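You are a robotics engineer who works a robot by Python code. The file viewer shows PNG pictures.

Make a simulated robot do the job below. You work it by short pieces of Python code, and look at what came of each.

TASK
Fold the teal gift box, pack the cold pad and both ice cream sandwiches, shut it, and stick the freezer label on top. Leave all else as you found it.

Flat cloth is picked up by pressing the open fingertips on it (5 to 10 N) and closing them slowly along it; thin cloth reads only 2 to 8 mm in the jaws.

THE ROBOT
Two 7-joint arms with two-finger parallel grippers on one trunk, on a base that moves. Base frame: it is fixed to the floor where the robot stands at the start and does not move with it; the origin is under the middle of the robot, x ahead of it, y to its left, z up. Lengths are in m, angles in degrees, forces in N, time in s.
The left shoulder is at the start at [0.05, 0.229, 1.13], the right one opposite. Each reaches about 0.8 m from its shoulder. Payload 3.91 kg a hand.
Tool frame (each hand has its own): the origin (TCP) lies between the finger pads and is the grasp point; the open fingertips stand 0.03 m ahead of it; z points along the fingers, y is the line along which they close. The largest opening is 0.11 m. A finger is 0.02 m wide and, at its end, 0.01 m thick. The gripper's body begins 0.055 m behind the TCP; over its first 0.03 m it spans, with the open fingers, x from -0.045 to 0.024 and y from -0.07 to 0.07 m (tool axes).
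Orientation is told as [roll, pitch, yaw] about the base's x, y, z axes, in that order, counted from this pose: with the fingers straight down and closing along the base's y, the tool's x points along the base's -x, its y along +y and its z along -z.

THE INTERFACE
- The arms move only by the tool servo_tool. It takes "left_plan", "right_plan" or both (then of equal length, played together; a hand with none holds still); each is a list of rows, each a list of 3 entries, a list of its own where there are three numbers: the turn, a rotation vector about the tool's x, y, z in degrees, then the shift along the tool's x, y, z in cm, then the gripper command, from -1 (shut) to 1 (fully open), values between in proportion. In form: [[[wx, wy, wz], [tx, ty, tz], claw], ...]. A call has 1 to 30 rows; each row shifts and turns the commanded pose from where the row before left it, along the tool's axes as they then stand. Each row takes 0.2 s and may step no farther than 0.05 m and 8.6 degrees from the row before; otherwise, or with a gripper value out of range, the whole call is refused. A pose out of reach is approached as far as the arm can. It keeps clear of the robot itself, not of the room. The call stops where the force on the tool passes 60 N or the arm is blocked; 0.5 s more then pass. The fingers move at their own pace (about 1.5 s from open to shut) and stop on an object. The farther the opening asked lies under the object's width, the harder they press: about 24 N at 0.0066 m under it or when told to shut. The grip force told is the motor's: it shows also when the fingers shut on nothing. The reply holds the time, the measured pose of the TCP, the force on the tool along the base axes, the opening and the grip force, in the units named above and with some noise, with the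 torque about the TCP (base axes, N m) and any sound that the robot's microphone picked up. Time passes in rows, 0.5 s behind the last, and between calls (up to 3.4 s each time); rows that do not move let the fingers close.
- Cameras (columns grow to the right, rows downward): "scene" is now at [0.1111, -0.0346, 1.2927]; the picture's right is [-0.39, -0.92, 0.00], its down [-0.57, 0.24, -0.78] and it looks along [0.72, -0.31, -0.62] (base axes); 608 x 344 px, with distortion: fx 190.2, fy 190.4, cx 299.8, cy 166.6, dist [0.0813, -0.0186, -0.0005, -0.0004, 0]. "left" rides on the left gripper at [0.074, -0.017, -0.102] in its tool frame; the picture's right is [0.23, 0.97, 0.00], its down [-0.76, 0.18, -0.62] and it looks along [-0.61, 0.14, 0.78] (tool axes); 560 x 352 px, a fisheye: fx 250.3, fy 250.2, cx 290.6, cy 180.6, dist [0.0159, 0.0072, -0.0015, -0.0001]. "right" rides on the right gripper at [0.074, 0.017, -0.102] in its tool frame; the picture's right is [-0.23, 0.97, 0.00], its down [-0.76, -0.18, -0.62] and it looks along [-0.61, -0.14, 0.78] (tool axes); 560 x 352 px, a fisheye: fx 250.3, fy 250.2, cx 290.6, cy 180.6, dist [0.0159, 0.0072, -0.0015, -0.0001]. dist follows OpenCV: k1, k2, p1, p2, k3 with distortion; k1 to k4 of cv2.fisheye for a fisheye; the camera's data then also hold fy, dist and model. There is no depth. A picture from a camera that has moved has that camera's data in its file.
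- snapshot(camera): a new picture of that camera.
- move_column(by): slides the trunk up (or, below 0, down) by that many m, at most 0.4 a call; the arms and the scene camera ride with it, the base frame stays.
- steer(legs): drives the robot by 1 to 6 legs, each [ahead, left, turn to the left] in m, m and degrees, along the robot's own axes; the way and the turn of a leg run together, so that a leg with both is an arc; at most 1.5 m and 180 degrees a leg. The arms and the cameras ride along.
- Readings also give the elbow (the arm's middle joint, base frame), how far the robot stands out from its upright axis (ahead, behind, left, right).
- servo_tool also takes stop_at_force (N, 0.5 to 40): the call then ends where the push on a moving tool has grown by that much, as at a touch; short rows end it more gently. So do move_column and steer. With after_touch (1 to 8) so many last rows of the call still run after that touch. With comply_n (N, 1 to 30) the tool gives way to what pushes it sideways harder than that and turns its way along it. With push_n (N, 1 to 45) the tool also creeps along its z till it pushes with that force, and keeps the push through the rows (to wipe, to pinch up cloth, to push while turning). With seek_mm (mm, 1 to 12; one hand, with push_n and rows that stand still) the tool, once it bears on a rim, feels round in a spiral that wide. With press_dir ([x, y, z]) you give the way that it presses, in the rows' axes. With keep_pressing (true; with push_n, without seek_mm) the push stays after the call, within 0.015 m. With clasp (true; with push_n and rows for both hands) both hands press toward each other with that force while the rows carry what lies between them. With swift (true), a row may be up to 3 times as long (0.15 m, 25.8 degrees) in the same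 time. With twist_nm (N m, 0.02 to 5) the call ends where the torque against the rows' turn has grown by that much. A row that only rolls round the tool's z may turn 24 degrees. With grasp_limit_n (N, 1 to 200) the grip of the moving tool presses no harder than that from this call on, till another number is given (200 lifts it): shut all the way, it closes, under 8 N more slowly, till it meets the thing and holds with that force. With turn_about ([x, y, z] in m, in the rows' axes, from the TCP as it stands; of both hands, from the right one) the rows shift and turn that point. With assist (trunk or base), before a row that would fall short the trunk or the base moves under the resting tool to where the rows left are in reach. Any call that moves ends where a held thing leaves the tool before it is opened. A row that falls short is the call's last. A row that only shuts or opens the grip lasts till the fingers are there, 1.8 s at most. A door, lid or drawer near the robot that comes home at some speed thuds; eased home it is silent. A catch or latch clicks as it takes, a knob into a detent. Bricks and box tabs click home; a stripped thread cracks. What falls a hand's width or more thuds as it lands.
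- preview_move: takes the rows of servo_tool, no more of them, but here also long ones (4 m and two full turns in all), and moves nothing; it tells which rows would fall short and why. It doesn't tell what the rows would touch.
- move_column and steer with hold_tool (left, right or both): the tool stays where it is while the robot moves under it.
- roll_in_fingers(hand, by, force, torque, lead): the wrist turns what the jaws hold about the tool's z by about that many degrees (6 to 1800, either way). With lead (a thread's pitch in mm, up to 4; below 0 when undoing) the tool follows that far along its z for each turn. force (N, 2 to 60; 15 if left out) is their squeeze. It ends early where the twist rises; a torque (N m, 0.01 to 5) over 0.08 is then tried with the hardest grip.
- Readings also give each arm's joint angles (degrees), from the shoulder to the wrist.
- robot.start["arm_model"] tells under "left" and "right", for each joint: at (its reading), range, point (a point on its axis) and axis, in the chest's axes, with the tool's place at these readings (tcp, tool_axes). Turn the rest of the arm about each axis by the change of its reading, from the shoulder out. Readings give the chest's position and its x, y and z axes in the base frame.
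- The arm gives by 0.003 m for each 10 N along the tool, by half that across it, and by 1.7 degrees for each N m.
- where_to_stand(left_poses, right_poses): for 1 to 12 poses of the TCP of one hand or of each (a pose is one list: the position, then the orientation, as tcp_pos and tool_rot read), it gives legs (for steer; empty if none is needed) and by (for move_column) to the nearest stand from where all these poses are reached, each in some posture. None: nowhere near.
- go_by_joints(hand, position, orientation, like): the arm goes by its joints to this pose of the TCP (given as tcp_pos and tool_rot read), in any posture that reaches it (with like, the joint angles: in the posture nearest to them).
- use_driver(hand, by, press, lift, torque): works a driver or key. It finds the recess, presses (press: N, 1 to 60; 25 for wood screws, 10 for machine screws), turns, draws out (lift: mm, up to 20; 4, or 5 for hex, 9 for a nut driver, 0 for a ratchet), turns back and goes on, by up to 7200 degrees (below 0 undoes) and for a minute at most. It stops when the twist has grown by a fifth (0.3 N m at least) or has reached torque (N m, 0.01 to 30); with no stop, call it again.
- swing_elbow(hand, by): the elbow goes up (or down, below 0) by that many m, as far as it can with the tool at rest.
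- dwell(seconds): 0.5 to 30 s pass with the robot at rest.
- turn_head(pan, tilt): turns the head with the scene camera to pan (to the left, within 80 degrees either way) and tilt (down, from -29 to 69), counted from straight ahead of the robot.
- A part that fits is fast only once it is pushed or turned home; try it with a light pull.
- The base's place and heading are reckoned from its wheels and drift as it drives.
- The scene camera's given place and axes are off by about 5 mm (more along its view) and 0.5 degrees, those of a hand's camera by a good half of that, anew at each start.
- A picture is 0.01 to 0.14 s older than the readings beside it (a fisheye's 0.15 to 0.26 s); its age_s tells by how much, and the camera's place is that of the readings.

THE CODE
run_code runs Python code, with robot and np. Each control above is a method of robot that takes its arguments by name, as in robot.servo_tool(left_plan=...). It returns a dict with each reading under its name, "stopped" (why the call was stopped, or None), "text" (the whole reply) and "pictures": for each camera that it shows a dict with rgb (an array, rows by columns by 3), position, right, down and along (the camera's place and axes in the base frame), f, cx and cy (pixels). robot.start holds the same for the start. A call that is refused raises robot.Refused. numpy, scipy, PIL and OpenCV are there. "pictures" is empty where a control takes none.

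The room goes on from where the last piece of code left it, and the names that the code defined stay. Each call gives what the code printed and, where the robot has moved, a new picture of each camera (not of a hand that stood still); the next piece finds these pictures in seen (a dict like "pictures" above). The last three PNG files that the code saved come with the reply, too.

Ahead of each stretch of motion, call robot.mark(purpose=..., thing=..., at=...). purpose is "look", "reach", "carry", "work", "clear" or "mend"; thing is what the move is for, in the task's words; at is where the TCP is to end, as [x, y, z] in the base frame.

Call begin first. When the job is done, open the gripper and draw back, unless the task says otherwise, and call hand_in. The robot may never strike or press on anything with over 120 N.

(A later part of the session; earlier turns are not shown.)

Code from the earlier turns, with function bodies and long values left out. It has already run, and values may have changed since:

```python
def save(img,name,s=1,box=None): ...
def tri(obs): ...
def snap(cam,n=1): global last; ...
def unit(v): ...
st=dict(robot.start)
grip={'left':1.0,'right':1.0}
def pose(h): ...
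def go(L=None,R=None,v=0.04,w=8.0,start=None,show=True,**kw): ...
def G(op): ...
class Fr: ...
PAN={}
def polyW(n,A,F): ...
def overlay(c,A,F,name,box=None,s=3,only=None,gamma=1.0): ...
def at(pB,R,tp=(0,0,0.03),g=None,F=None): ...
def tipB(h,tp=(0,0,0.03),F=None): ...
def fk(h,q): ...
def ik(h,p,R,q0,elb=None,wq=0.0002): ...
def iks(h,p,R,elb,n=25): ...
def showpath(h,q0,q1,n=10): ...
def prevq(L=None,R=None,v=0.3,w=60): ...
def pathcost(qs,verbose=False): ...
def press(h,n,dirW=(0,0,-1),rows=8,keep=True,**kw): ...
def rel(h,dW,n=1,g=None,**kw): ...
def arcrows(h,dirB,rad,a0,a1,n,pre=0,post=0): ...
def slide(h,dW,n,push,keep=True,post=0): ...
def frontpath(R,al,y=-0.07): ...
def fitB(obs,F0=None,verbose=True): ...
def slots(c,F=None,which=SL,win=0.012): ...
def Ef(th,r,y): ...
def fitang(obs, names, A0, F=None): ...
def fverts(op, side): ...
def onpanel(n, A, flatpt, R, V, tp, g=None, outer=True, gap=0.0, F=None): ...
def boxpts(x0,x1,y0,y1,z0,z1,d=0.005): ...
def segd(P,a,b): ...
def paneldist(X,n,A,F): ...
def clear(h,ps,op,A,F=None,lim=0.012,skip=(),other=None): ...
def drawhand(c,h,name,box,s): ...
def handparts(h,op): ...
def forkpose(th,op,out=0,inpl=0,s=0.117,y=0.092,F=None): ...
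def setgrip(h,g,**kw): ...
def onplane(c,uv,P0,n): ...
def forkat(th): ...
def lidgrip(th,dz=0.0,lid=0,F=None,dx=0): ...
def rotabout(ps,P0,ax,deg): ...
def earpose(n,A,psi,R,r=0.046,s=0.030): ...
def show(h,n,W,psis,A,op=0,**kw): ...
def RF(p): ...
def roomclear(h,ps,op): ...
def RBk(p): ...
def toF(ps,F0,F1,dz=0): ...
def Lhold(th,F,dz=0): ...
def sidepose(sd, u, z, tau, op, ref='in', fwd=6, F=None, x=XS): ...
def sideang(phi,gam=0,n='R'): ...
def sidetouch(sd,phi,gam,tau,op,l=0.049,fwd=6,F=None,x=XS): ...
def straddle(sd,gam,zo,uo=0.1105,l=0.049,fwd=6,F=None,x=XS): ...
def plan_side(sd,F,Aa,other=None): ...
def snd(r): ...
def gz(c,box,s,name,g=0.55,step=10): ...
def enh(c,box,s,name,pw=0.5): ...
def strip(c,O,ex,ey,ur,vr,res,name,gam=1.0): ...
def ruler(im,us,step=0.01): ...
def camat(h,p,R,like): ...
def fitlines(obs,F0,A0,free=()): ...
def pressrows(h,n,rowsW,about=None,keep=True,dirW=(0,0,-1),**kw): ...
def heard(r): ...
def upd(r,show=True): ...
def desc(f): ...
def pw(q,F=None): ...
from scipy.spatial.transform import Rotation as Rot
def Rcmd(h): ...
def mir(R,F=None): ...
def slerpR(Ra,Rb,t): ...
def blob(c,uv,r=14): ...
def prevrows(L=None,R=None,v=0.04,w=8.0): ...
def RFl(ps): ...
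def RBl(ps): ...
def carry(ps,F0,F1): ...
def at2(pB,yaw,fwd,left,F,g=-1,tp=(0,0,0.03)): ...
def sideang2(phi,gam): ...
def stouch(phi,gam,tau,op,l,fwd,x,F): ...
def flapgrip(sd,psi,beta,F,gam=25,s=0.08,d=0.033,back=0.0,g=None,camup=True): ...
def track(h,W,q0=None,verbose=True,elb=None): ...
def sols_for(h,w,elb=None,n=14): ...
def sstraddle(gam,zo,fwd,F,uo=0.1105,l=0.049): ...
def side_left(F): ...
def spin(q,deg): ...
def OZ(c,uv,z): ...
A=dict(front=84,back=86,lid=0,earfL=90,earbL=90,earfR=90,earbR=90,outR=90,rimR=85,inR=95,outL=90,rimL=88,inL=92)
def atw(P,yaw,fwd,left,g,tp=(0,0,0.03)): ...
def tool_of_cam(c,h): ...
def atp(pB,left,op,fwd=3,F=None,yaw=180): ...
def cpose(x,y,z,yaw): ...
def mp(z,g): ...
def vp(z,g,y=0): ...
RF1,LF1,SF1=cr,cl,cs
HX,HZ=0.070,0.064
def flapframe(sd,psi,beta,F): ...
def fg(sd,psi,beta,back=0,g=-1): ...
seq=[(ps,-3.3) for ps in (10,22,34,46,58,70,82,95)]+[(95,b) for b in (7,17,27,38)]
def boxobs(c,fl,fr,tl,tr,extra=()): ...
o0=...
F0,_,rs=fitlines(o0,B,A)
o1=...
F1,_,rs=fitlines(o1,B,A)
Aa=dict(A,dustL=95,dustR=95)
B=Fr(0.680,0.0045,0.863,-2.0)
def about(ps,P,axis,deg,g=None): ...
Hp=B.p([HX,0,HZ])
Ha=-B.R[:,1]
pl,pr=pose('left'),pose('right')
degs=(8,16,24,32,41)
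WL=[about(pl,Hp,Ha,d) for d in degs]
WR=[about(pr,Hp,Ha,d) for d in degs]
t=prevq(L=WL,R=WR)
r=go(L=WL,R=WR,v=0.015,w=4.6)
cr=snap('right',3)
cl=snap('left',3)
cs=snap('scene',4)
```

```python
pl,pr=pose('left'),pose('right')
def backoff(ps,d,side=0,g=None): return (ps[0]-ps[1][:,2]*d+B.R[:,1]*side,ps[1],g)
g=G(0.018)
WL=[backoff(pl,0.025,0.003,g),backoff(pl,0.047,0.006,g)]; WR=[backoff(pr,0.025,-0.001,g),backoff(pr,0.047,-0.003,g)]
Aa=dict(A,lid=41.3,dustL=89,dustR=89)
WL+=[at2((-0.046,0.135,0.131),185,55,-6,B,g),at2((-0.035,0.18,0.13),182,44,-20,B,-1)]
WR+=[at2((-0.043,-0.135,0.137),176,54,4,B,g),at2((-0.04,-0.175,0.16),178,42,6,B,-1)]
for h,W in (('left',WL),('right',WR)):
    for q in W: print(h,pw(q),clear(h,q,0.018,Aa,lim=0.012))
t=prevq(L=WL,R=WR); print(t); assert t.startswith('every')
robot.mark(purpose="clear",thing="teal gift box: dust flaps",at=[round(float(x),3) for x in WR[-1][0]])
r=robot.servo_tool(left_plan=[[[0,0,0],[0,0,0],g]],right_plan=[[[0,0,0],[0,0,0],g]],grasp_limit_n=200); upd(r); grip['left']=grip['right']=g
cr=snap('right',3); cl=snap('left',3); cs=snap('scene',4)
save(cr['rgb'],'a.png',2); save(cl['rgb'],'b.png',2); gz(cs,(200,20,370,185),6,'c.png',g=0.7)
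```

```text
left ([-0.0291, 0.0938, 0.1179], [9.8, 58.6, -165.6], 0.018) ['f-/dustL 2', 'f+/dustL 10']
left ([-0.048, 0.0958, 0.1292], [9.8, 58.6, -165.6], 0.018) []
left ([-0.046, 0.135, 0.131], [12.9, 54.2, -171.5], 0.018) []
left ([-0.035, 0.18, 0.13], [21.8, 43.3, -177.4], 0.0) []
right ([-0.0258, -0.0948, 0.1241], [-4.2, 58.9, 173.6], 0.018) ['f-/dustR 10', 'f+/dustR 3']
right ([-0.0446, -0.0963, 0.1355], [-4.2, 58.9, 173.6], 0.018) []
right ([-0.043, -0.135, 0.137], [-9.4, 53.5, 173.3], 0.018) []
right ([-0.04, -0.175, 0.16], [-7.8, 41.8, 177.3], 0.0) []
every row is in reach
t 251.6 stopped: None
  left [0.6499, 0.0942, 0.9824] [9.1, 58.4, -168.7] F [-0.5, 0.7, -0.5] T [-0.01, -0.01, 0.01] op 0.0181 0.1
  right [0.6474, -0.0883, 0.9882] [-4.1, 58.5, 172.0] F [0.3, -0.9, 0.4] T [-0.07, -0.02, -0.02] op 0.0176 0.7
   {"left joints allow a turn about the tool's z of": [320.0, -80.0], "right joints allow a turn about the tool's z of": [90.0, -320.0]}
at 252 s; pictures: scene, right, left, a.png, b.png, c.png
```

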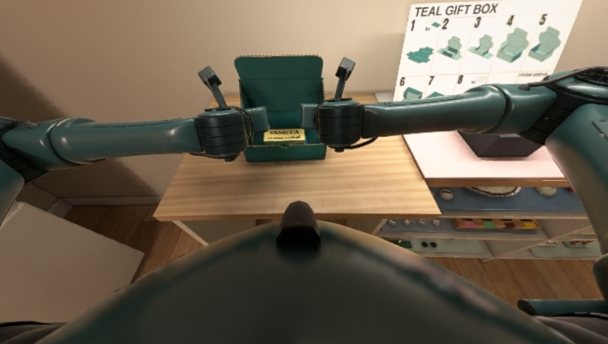

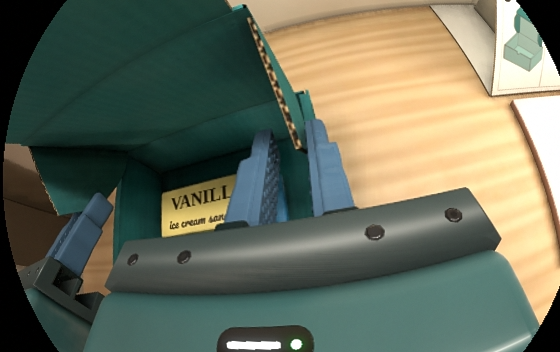

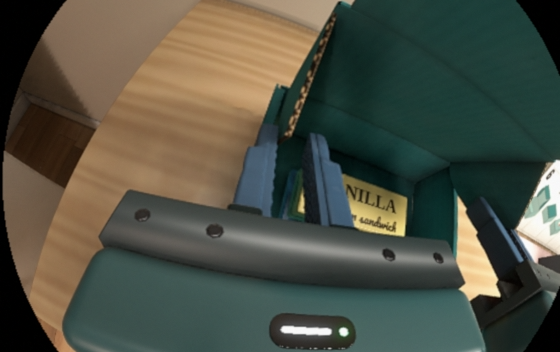

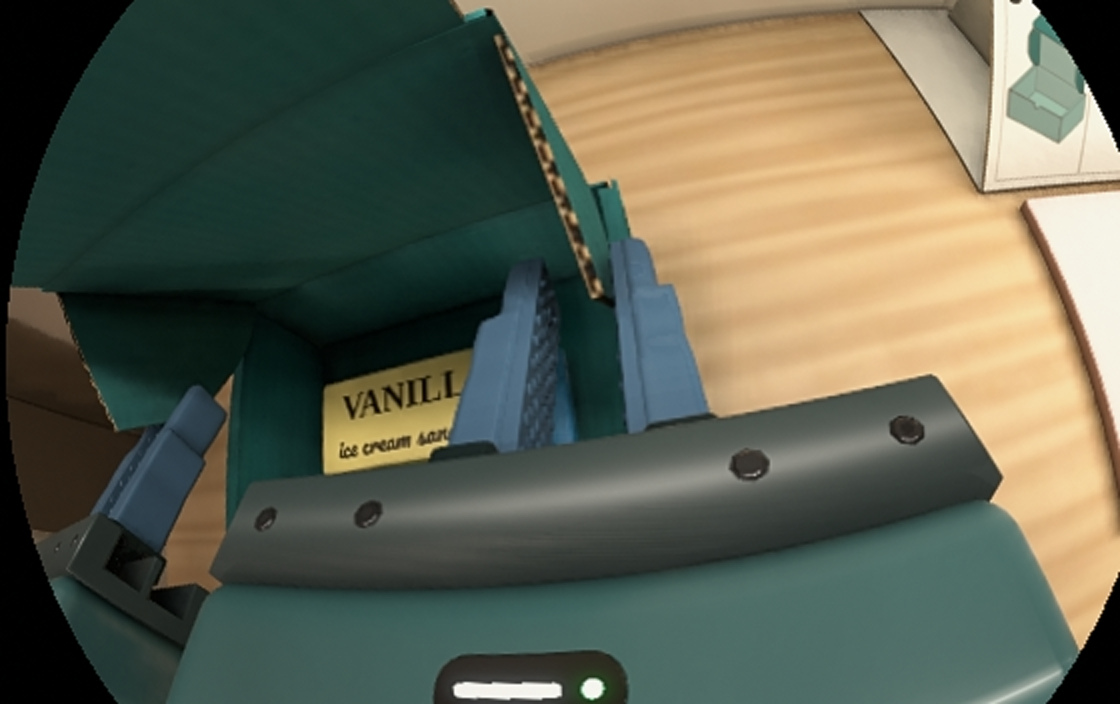

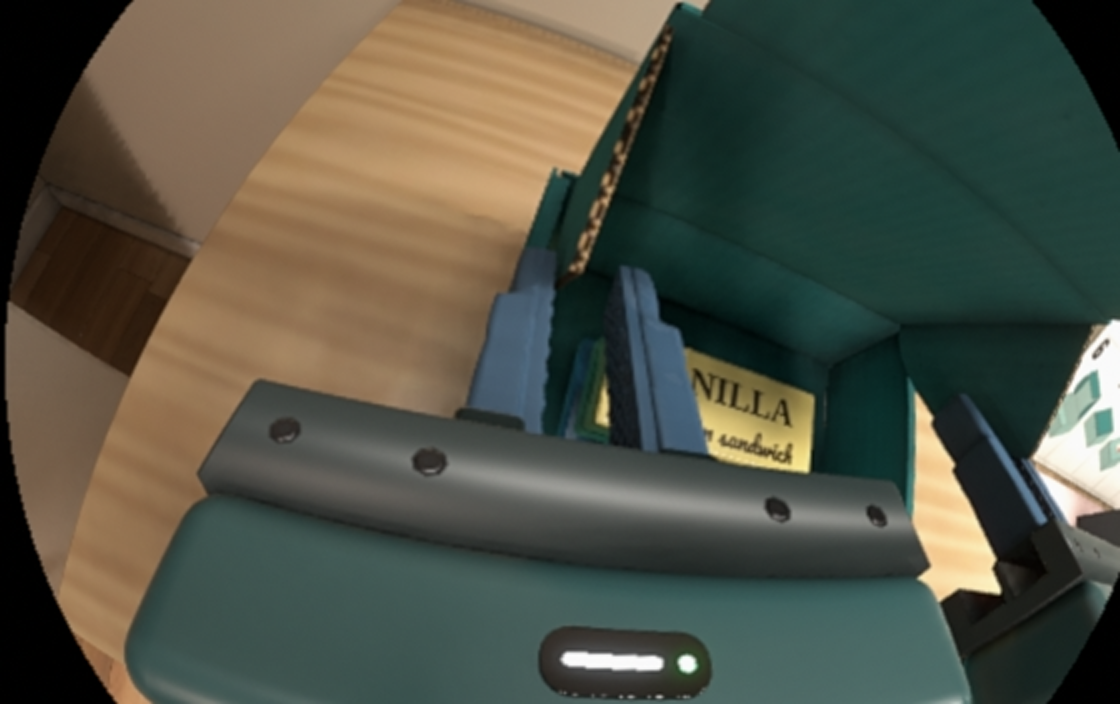

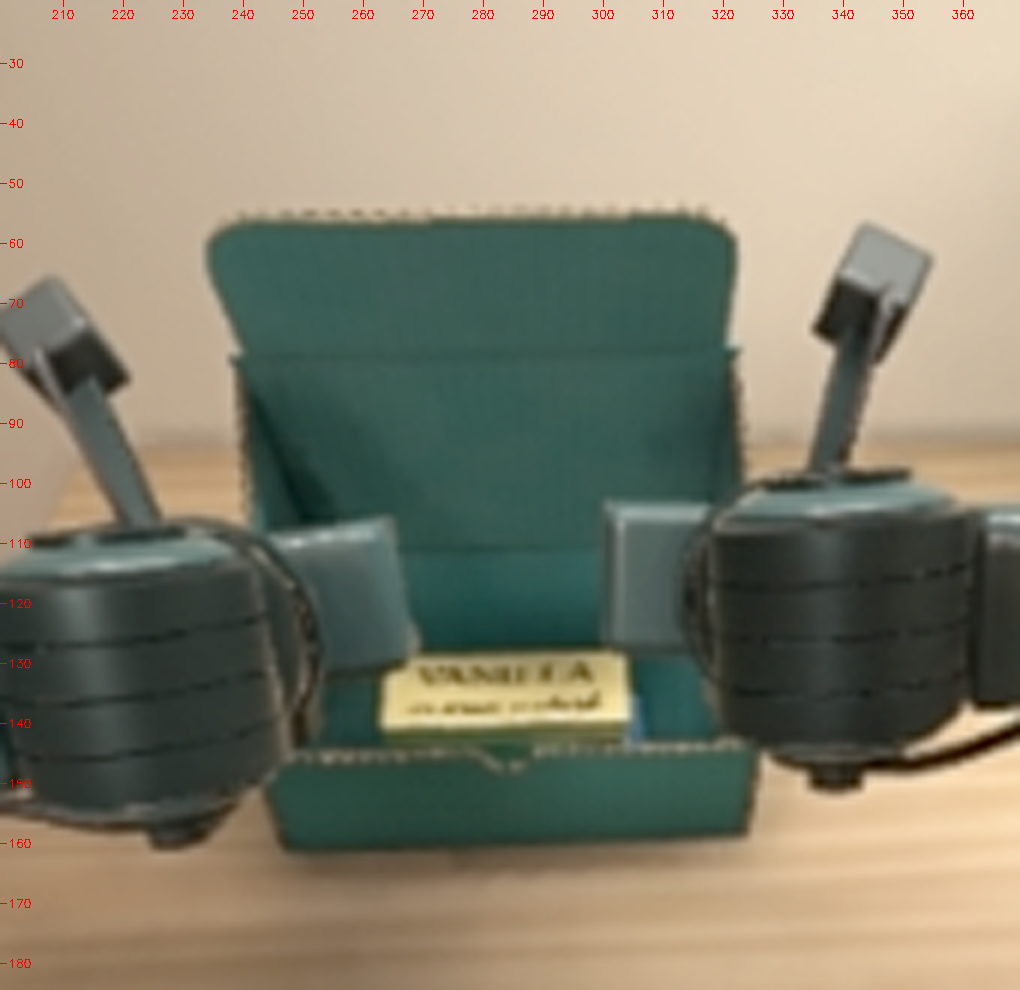

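```python
RF2,LF2,SF2=cr,cl,cs
gz(cr,(200,0,360,180),5,'a.png',g=0.55); gz(cl,(230,0,390,180),5,'b.png',g=0.55)
obsP={'lidR corner':[(cr,(245,6)),(cs,(322.8,77.3))],'lidL corner':[(cl,(340.5,3.5)),(cs,(238,78.6))],'flapR tip':[(cr,(299,148.5)),(cl,(517,228))],'flapL tip':[(cl,(287,136)),(cr,(58,215))],
'rimR back':[(cr,(307,90.5)),(cl,(455,164))],'flapR root':[(cr,(249.5,19)),(cl,(546,163.5))],'flapL root':[(cl,(333.5,16)),(cr,(31,147))]}
for k,o in obsP.items():
    X=tri(o); Xb=B.inv(X[0]); print(k,np.round(Xb,4),np.round(X[1],1).tolist(),'ang %.1f r %.4f'%(np.degrees(np.arctan2(0.069-Xb[0],Xb[2]-0.064)),np.hypot(0.069-Xb[0],Xb[2]-0.064)))
o1=boxobs(cs,(247.2,161.6),(324.3,158.3),(241.3,145.5),(326.3,143))[:2]
for h in ('left','right'): print(h,pw(pose(h)))
```

```text
lidR corner [ 0.0323 -0.0943  0.1784] [[1.4, 4.3], [0.1, -1.1]] ang 17.8 r 0.1201
lidL corner [0.0103 0.0984 0.1882] [[-0.4, 1.2], [-0.1, -0.3]] ang 25.3 r 0.1374
flapR tip [-0.0264 -0.1007  0.1393] [[-0.3, -1.1], [-0.2, 0.6]] ang 51.7 r 0.1216
flapL tip [-0.0252  0.0981  0.1407] [[0.6, -1.9], [0.4, 1.0]] ang 50.8 r 0.1215
rimR back [ 0.0672 -0.1098  0.065 ] [[0.1, 0.4], [0.1, -0.4]] ang 60.0 r 0.0021
flapR root [ 0.0184 -0.096   0.1789] [[1.6, 4.3], [1.6, -2.0]] ang 23.8 r 0.1255
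flapL root [0.0205 0.0974 0.178 ] [[1.0, -2.5], [0.9, 1.2]] ang 23.1 r 0.1239
left ([-0.0076, 0.0898, 0.1039], [9.1, 58.4, -166.7], None)
right ([-0.0037, -0.0944, 0.1096], [-4.1, 58.5, 174.0], None)
at 252 s; pictures: a.png, b.png
```

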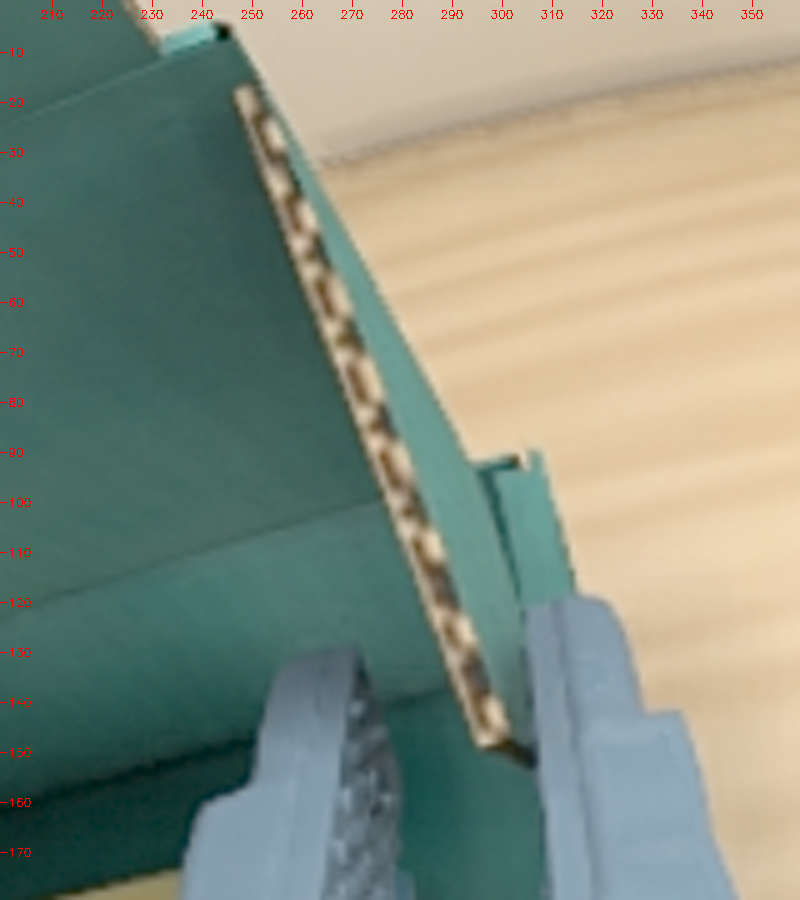

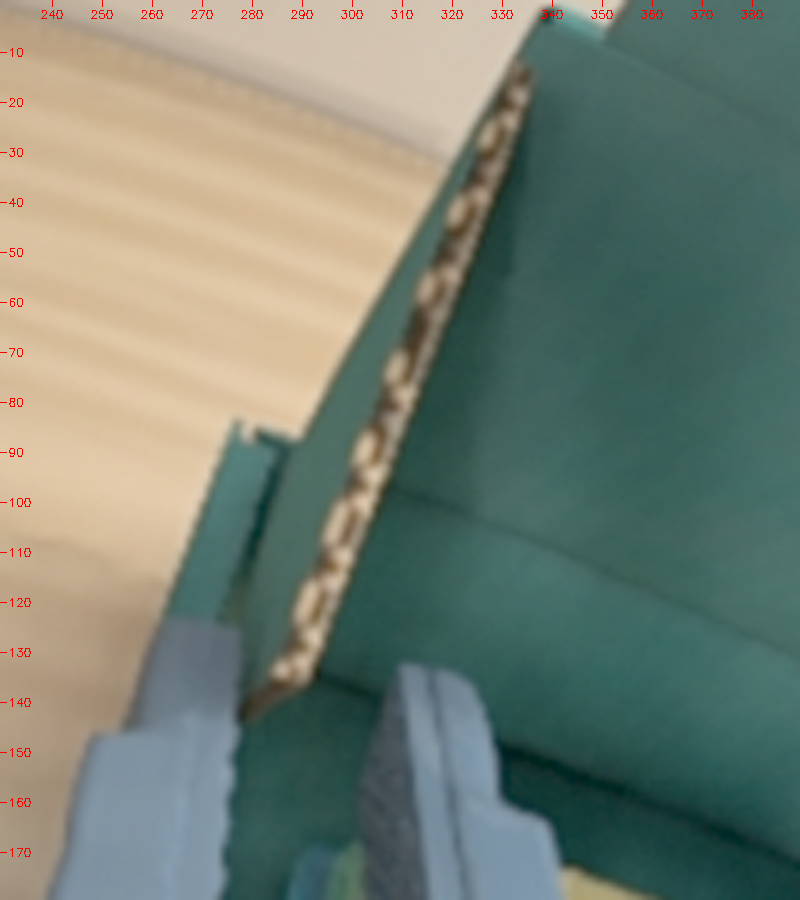

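```python
print(A); 
for n in PAN: print(n,PAN[n][0],np.round(np.array(PAN[n][1]),4).tolist(),PAN[n][2],PAN[n][3])
S=snap('scene',4); Lc=snap('left',3); Rc=snap('right',3)
gz(S,(160,60,440,300),4,'s.png',0.7,20)
save(Lc['rgb'],'l.png',2); save(Rc['rgb'],'r.png',2)
print(last['text'])
```

```text
{'front': 85.5, 'back': 86.7, 'lid': 0, 'earfL': 90, 'earbL': 90, 'earfR': 90, 'earbR': 90, 'outR': 90, 'rimR': 85, 'inR': 95, 'outL': 90, 'rimL': 88, 'inL': 92}
base None [[-0.066, -0.108, 0.0], [0.066, -0.108, 0.0], [0.066, 0.108, 0.0], [-0.066, 0.108, 0.0]] None None
front base [[-0.066, -0.105, 0.0], [-0.066, 0.105, 0.0], [-0.133, 0.105, 0.0], [-0.133, -0.105, 0.0]] [-0.066  0.     0.   ] [0. 1. 0.]
back base [[0.066, -0.105, 0.0], [0.066, 0.105, 0.0], [0.132, 0.105, 0.0], [0.132, -0.105, 0.0]] [0.066 0.    0.   ] [ 0. -1.  0.]
lid back [[0.132, -0.096, 0.0], [0.132, 0.096, 0.0], [0.259, 0.096, 0.0], [0.259, -0.096, 0.0]] [0.132 0.    0.   ] [ 0. -1.  0.]
tuck lid [[0.259, -0.092, 0.0], [0.259, 0.092, 0.0], [0.296, 0.092, 0.0], [0.312, 0.087, 0.0], [0.32, 0.072, 0.0], [0.32, -0.072, 0.0], [0.312, -0.087, 0.0], [0.296, -0.092, 0.0]] [0.259 0.    0.   ] [ 0. -1.  0.]
earfL front [[-0.068, 0.105, 0.0], [-0.068, 0.167, 0.0], [-0.115, 0.167, 0.0], [-0.129, 0.14, 0.0], [-0.13, 0.105, 0.0]] [0.    0.105 0.   ] [1. 0. 0.]
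earbL back [[0.068, 0.105, 0.0], [0.068, 0.167, 0.0], [0.115, 0.167, 0.0], [0.129, 0.14, 0.0], [0.13, 0.105, 0.0]] [0.    0.105 0.   ] [1. 0. 0.]
dustL lid [[0.134, 0.096, 0.0], [0.14, 0.115, 0.0], [0.156, 0.136, 0.0], [0.185, 0.156, 0.0], [0.231, 0.156, 0.0], [0.252, 0.096, 0.0]] [0.    0.096 0.   ] [1. 0. 0.]
outL base [[-0.067, 0.108, 0.0], [0.067, 0.108, 0.0], [0.067, 0.175, 0.0], [-0.067, 0.175, 0.0]] [0.    0.108 0.   ] [1. 0. 0.]
rimL outL [[-0.064, 0.175, 0.0], [0.064, 0.175, 0.0], [0.064, 0.182, 0.0], [-0.064, 0.182, 0.0]] [0.    0.175 0.   ] [1. 0. 0.]
inL rimL [[-0.064, 0.182, 0.0], [0.064, 0.182, 0.0], [0.061, 0.248, 0.0], [-0.061, 0.248, 0.0]] [0.    0.182 0.   ] [1. 0. 0.]
earfR front [[-0.068, -0.105, 0.0], [-0.068, -0.167, 0.0], [-0.115, -0.167, 0.0], [-0.129, -0.14, 0.0], [-0.13, -0.105, 0.0]] [ 0.    -0.105  0.   ] [-1.  0.  0.]
earbR back [[0.068, -0.105, 0.0], [0.068, -0.167, 0.0], [0.115, -0.167, 0.0], [0.129, -0.14, 0.0], [0.13, -0.105, 0.0]] [ 0.    -0.105  0.   ] [-1.  0.  0.]
dustR lid [[0.134, -0.096, 0.0], [0.14, -0.115, 0.0], [0.156, -0.136, 0.0], [0.185, -0.156, 0.0], [0.231, -0.156, 0.0], [0.252, -0.096, 0.0]] [ 0.    -0.096  0.   ] [-1.  0.  0.]
outR base [[-0.067, -0.108, 0.0], [0.067, -0.108, 0.0], [0.067, -0.175, 0.0], [-0.067, -0.175, 0.0]] [ 0.    -0.108  0.   ] [-1.  0.  0.]
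rimR outR [[-0.064, -0.175, 0.0], [0.064, -0.175, 0.0], [0.064, -0.182, 0.0], [-0.064, -0.182, 0.0]] [ 0.    -0.175  0.   ] [-1.  0.  0.]
inR rimR [[-0.064, -0.182, 0.0], [0.064, -0.182, 0.0], [0.061, -0.248, 0.0], [-0.061, -0.248, 0.0]] [ 0.    -0.182  0.   ] [-1.  0.  0.]
taken
at 252 s; pictures: s.png, l.png, r.png
```

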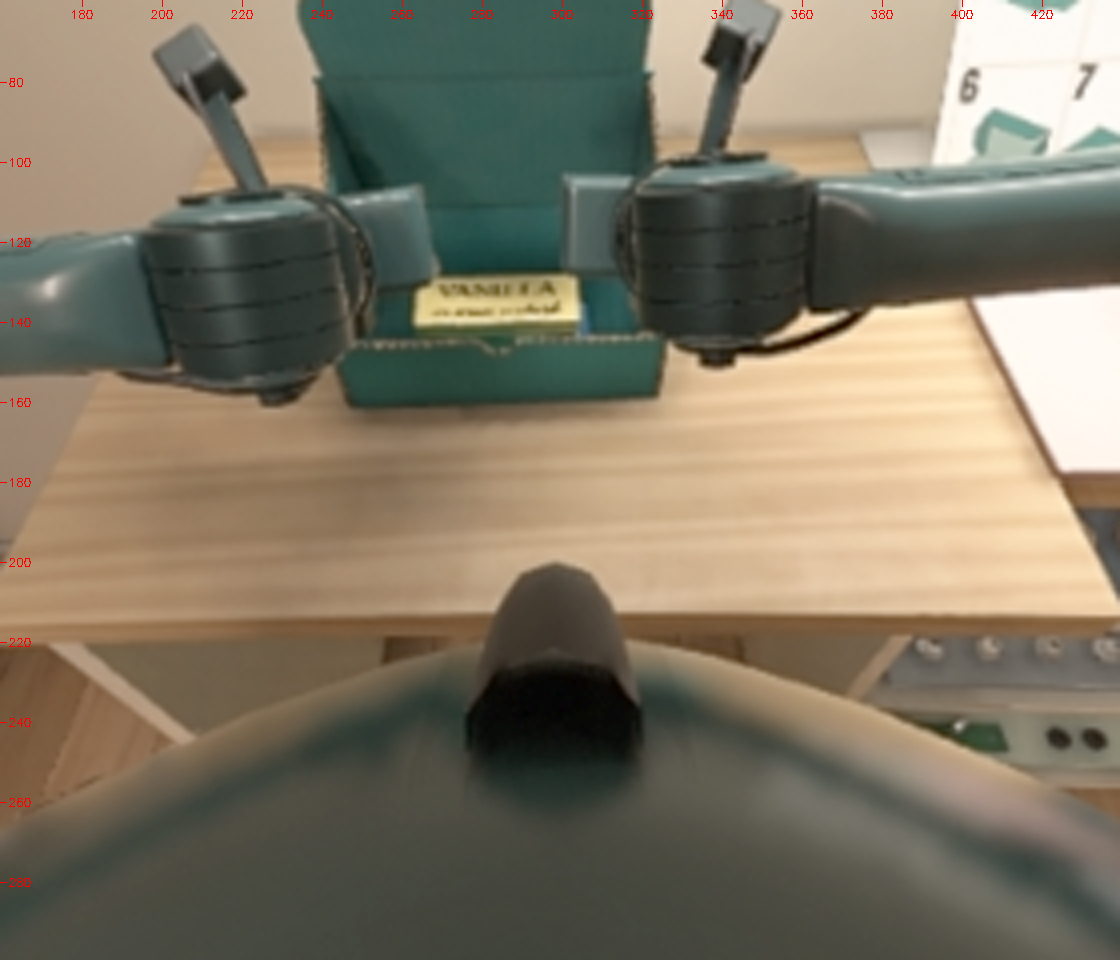

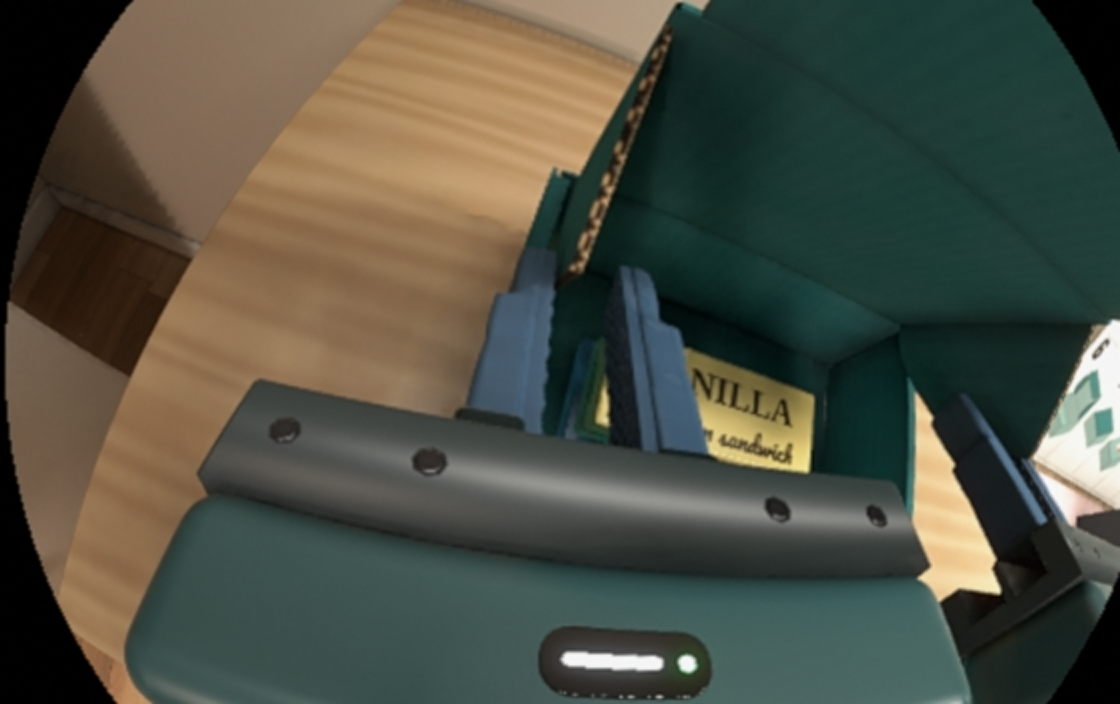

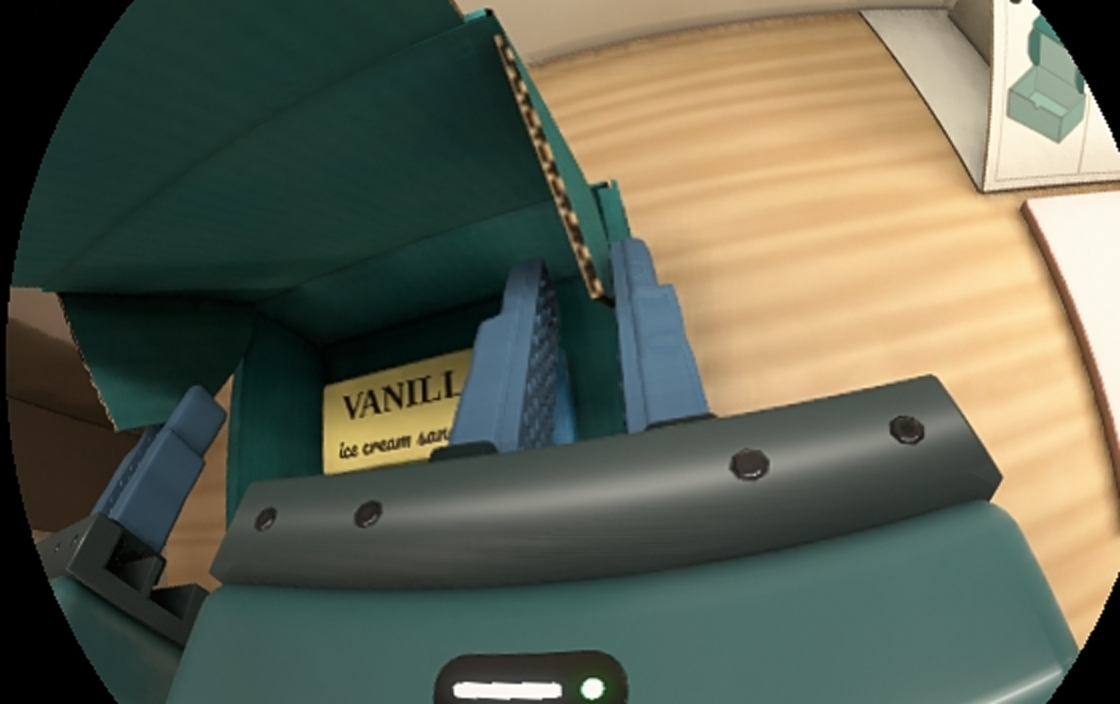

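```python
print(HX,HZ)
def tuckgrip(beta,theta,F=None,t=0.034,ytip=0.078,n=0.0,g=None,hx=None,hz=None):
    F=F or B; b=np.radians(beta); a=np.radians(beta+theta)
    es=np.array([-np.sin(b),0,np.cos(b)]); et=np.array([-np.sin(a),0,np.cos(a)]); no=np.array([np.cos(a),0,np.sin(a)])
    C=np.array([HX if hx is None else hx,0,HZ if hz is None else hz])+0.127*es
    tip=C+t*et+n*no+[0,ytip,0]
    z=np.array([0,-1.,0]); x=-et; y=np.cross(z,x); R=F.R@np.c_[x,y,z]
    return (F.p(tip)-0.03*R[:,2],R,g)
def AA(beta,theta,psi=90):
    a=dict(A); a['lid']=beta+90-A['back']; a['tuck']=theta; a['dustL']=psi; a['dustR']=psi; return a
def minrot(a,b):
    v=np.cross(a,b); s=np.linalg.norm(v)
    return np.eye(3) if s<1e-9 else Rot.from_rotvec(v/s*np.arctan2(s,a@b)).as_matrix()
def swingroll(R0,R1,u,ur=None,turns=0):
    Q=minrot(R0[:,2],R1[:,2]); rv=Rot.from_matrix(Q).as_rotvec()
    D=(Q@R0).T@R1; ang=np.arctan2(D[1,0],D[0,0])+2*np.pi*turns
    return Rot.from_rotvec(rv*u).as_matrix()@R0@Rot.from_rotvec([0,0,ang*(u if ur is None else ur)]).as_matrix(),np.degrees(ang)
pl=pose('left'); pre=tuckgrip(22.5,0,ytip=0.112,g=G(0.032))
print('roll',swingroll(pl[1],pre[1],1)[1])
tips=[(-0.036,0.092,0.121),(-0.052,0.112,0.140),(-0.048,0.135,0.165),(-0.028,0.140,0.192),(-0.003,0.130,0.208)]
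us=[0,0.1,0.35,0.62,0.86]
WL=[at(t,swingroll(pl[1],pre[1],u)[0],g=G(0.018+0.014*u)) for t,u in zip(tips,us)]+[pre]
pr=pose('right')
for q in WL: print(pw(q),clear('left',q,0.03,AA(22.5,0),lim=0.02,other=(pr,0.003)))
qs=track('left',WL)
print(prevq(L=WL))
path=[(22.5,0),(34,3),(45,10),(49,30),(52,50),(54,68),(56,85),(58,100),(63,100),(66,100)]
WT=[tuckgrip(b,t) for b,t in path]
for (b,t),q in zip(path,WT): print(b,t,pw(q),clear('left',q,0.003,AA(b,t),lim=0.008,skip=('tuck',)))
track('left',WT,q0=qs[-1])
overlay(Lc,AA(22.5,0,88),B,'l.png',s=2,gamma=0.6,only=['lid','tuck','dustL','dustR','rimL','rimR','back'])
overlay(S,AA(22.5,0,88),B,'s.png',box=(200,10,380,180),s=5,gamma=0.7,only=['lid','tuck','dustL','dustR','rimL','rimR','front'])
```

```text
0.07 0.064
roll -119.38657849159621
([-0.036, 0.092, 0.121], [9.1, 58.4, -166.7], 0.018) ['f-/dustL 14', 'f+/dustL 19']
([-0.052, 0.112, 0.14], [33.2, 52.1, -148.5], 0.0194) []
([-0.048, 0.135, 0.165], [61.2, 21.7, -135.6], 0.0229) []
([-0.028, 0.14, 0.192], [71.9, -16.5, -143.7], 0.0267) []
([-0.003, 0.13, 0.208], [79.7, -49.7, -161.0], 0.03) []
([0.0084, 0.112, 0.2127], [90.0, -67.5, 180.0], 0.032) []
   [  77.   39.  -84.  135. -158.  101.   96.] err 0.0000 0.0 margin 6 elbow [0.49 0.39 1.07]
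   [  74.   52.  -76.  142. -154.   88.  103.] err 0.0000 0.0 margin 2 elbow [0.44 0.45 1.07]
   [  70.   76.  -69.  139. -133.   43.  113.] err 0.0000 0.0 margin 5 elbow [0.34 0.52 1.1 ]
   [ 49.  75. -46. 119. -64.  31.  73.] err 0.0000 0.0 margin 25 elbow [0.33 0.52 1.08]
   [ 49.  59. -40.  96. -38.  54.  73.] err 0.0000 0.0 margin 48 elbow [0.39 0.48 1.03]
   [ 54.  49. -44.  82. -31.  68.  82.] err 0.0000 0.0 margin 47 elbow [0.43 0.44 1.02]
every row is in reach
22.5 0 ([0.0084, 0.078, 0.2127], [90.0, -67.5, 180.0], None) []
34 3 ([-0.0215, 0.078, 0.1964], [90.0, -53.0, 180.0], None) []
45 10 ([-0.0477, 0.078, 0.1733], [90.0, -35.0, 180.0], None) []
49 30 ([-0.0592, 0.078, 0.1538], [90.0, -11.0, 180.0], None) []
52 50 ([-0.0633, 0.078, 0.1351], [90.0, 12.0, 180.0], None) []
54 68 ([-0.0616, 0.078, 0.1206], [90.0, 32.0, 180.0], None) []
56 85 ([-0.0567, 0.078, 0.1086], [90.0, 51.0, -180.0], None) ['f-/dustL 4']
58 100 ([-0.0504, 0.078, 0.0998], [90.0, 68.0, -180.0], None) ['f-/dustL -1']
63 100 ([-0.0531, 0.078, 0.0891], [90.0, 73.0, 180.0], None) ['f-/earfL 8', 'f-/dustL -1', 'f-/outL 5', 'f-/rimL 4', 'f-/inL 8']
66 100 ([-0.0542, 0.078, 0.0827], [90.0, 76.0, -180.0], None) ['f-/earfL 4', 'f-/dustL -1', 'f-/outL 1', 'f-/rimL -0', 'f-/inL 2', 'f+/earfL 7', 'f+/outL 4', 'f+/rimL 3', 'f+/inL 5']
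   [ 55.  46. -45.  84. -33.  63.  83.] err 0.0000 0.0 margin 52 elbow [0.44 0.43 1.01]
   [ 48.  49. -41.  92. -35.  61.  69.] err 0.0000 0.0 margin 52 elbow [0.41 0.44 1.  ]
   [ 39.  50. -36.  98. -37.  59.  50.] err 0.0000 0.0 margin 46 elbow [0.39 0.45 0.98]
   [ 32.  48. -30.  99. -41.  61.  27.] err 0.0000 0.0 margin 45 elbow [0.37 0.45 0.96]
   [ 28.  45. -25.  99. -45.  63.   4.] err 0.0000 0.0 margin 45 elbow [0.36 0.44 0.94]
   [ 25.  42. -22.  97. -49.  66. -16.] err 0.0000 0.0 margin 47 elbow [0.36 0.42 0.92]
   [ 24.  38. -20.  95. -52.  69. -35.] err 0.0000 0.0 margin 46 elbow [0.36 0.41 0.91]
   [ 24.  35. -18.  93. -55.  72. -52.] err 0.0000 0.0 margin 43 elbow [0.36 0.4  0.9 ]
   [ 22.  34. -17.  92. -56.  72. -58.] err 0.0000 0.0 margin 43 elbow [0.36 0.39 0.9 ]
   [ 22.  34. -16.  92. -56.  73. -62.] err 0.0000 0.0 margin 42 elbow [0.35 0.39 0.89]
at 252 s; pictures: scene, l.png, s.png
```

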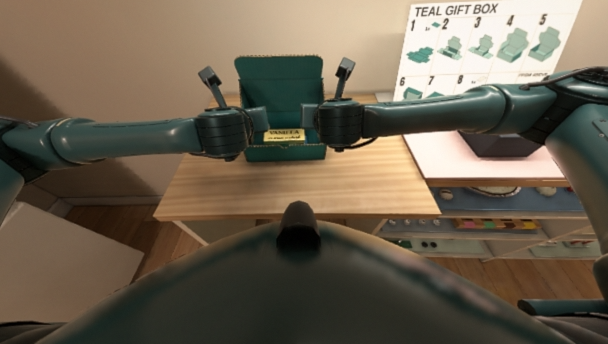

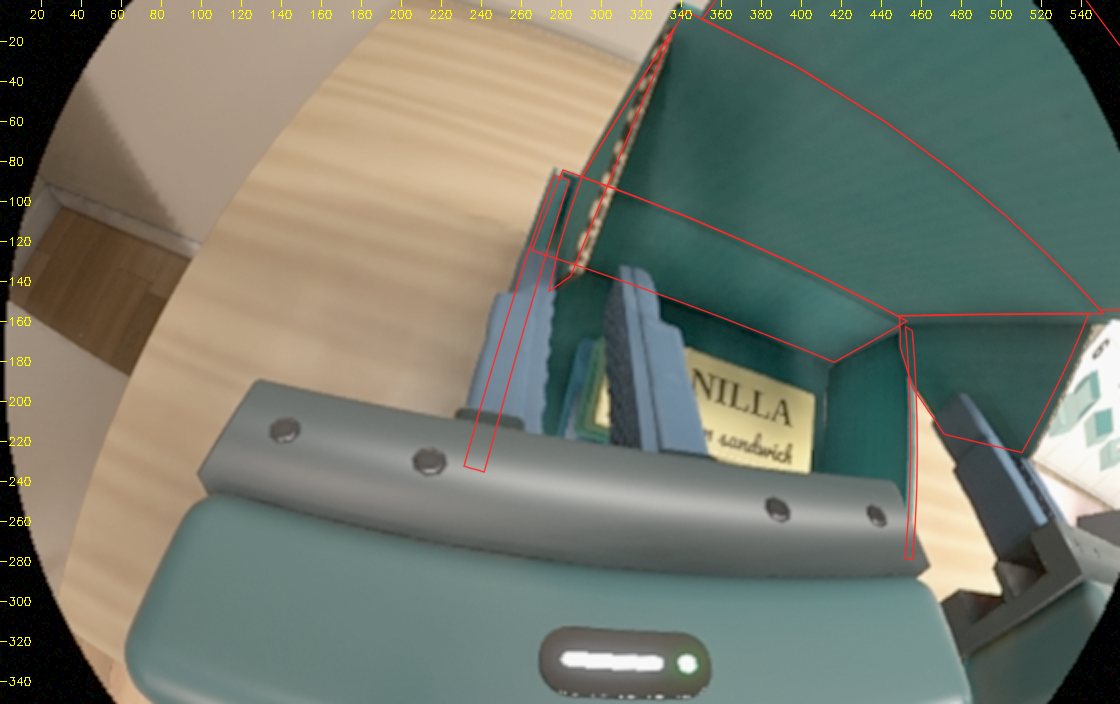

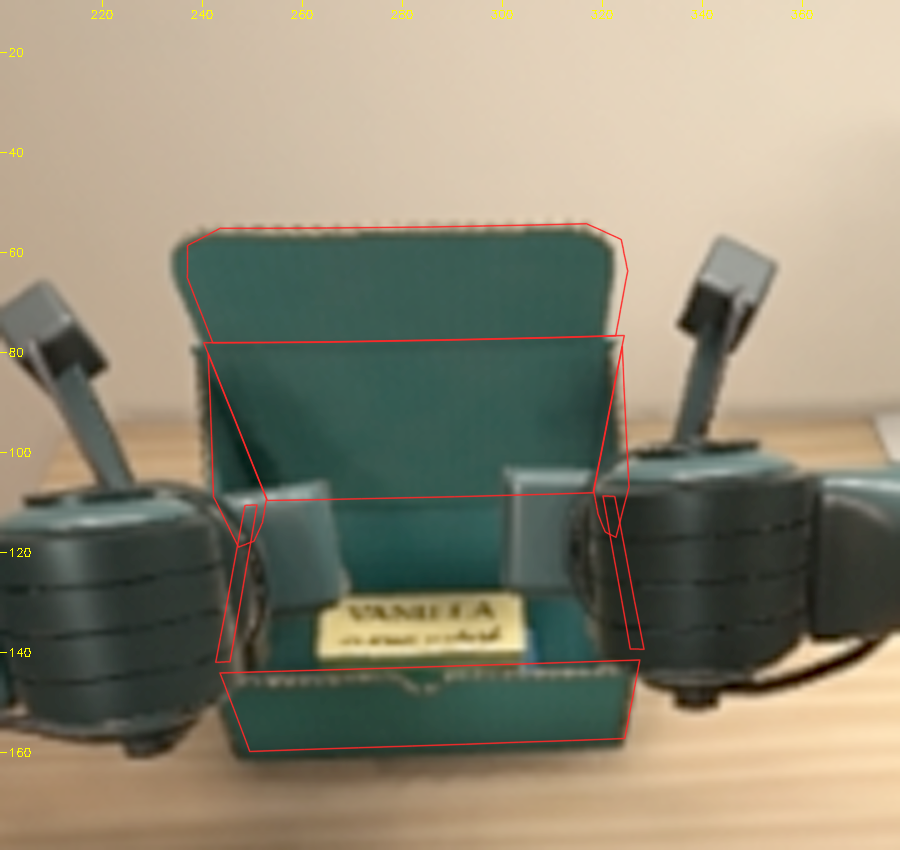

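```python
qR=flapgrip(-1,88,22.5,B,gam=36,s=0.0708,d=0.0508,back=-0.005,g=-1)
print(pw(qR),pw(pose('right')))
qR1=(qR[0]*0.6+pr[0]*0.4,slerpR(pr[1],qR[1],0.6),G(0.009))
WR=[qR1,qR,qR,qR,qR,qR]
t=prevq(L=WL,R=WR); print(t); assert t.startswith('every')
robot.mark(purpose='reach',thing='tuck flap of the teal gift box',at=WL[-1][0].tolist())
r=go(L=WL,R=WR,v=[0.012,0.02,0.025,0.03,0.03,0.02],w=8)
Lc=snap('left',3); Rc=snap('right',3); S=snap('scene',3)
overlay(Lc,AA(22.5,0,88),B,'l.png',s=2,gamma=0.6,only=['lid','tuck','dustL','dustR','rimL','rimR','back'])
overlay(Rc,AA(22.5,0,88),B,'r.png',s=2,gamma=0.6,only=['lid','tuck','dustL','dustR','rimL','rimR','back'])
```

```text
([0.0003, -0.0969, 0.1074], [1.5, 58.5, -176.9], 0.0) ([-0.0037, -0.0944, 0.1096], [-4.1, 58.5, 174.0], None)
every row is in reach
t 256.9 stopped: None
  left [0.694, 0.1488, 1.0752] [89.8, -67.6, 177.7] F [-0.6, 0.8, -0.3] T [0.03, 0.01, 0.03] op 0.0317 0.1
  right [0.6506, -0.0922, 0.9851] [1.3, 58.9, -178.7] F [-1.2, -0.2, 2.3] T [-0.02, -0.05, 0.01] op 0.0019 24.6
   {"left joints allow a turn about the tool's z of": [270.0, -110.0], "right joints allow a turn about the tool's z of": [90.0, -310.0]}
at 257 s; pictures: scene, right, left, l.png, r.png
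```

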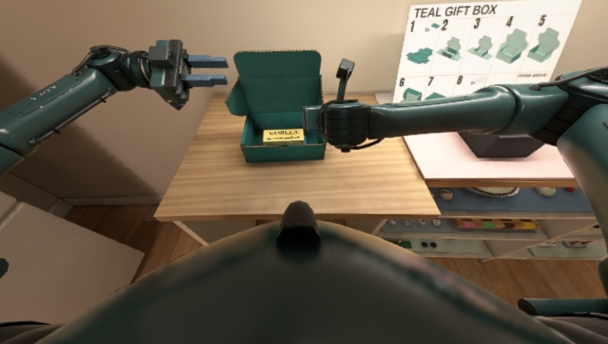

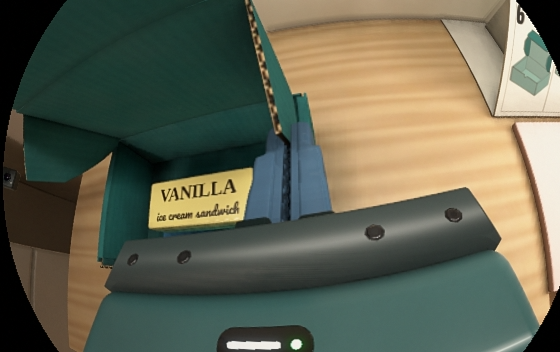

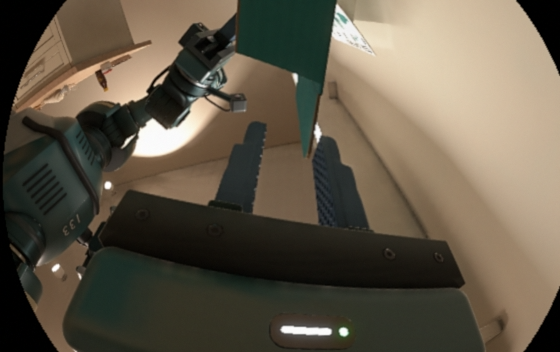

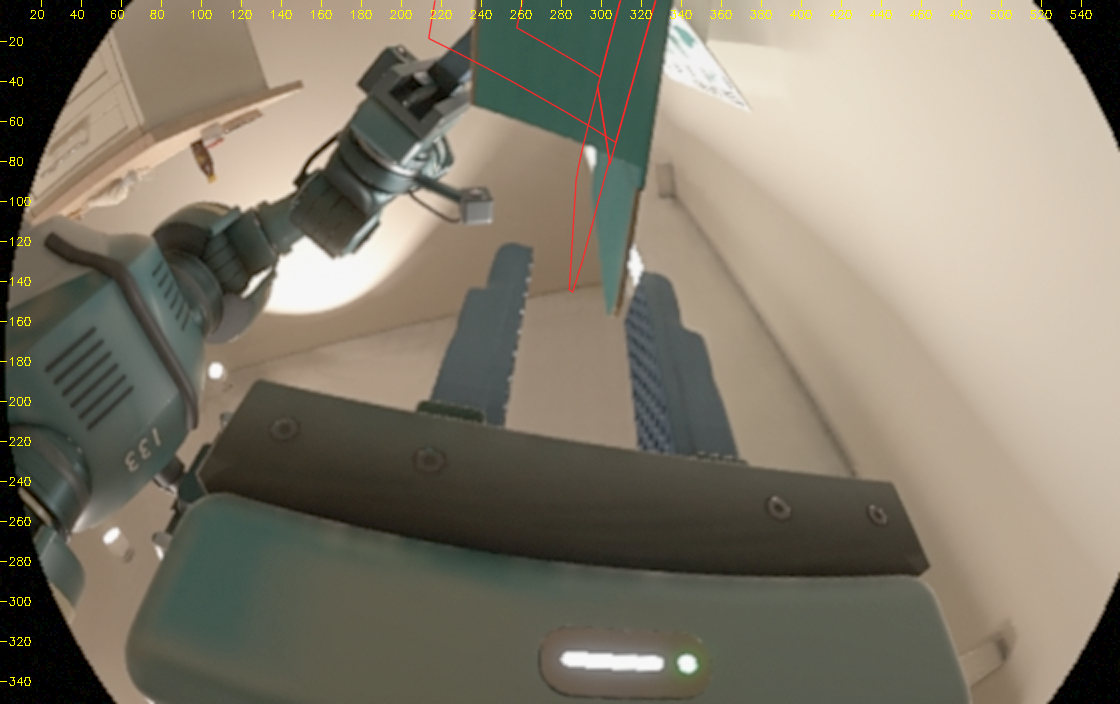

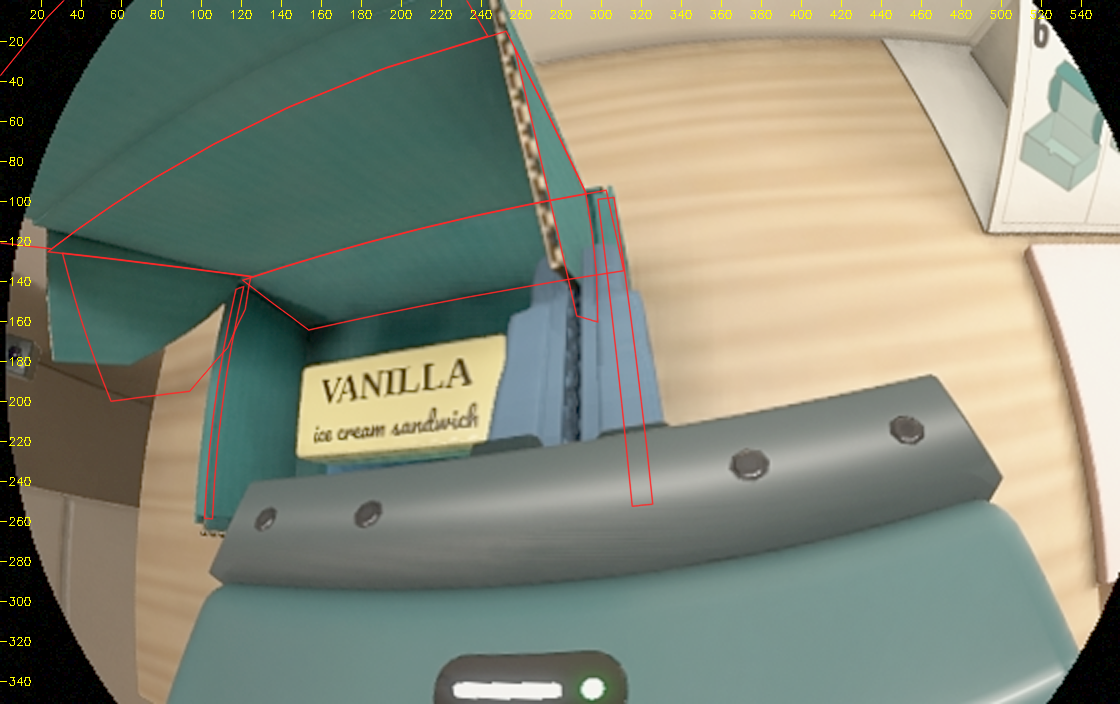

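```python
gz(Lc,(200,0,380,180),6,'l.png',0.6,10)
gz(Rc,(0,80,180,290),5,'r.png',0.5,10)
gz(S,(200,30,350,175),7,'s.png',0.6,10)
```

```text
at 257 s; pictures: l.png, r.png, s.png
```

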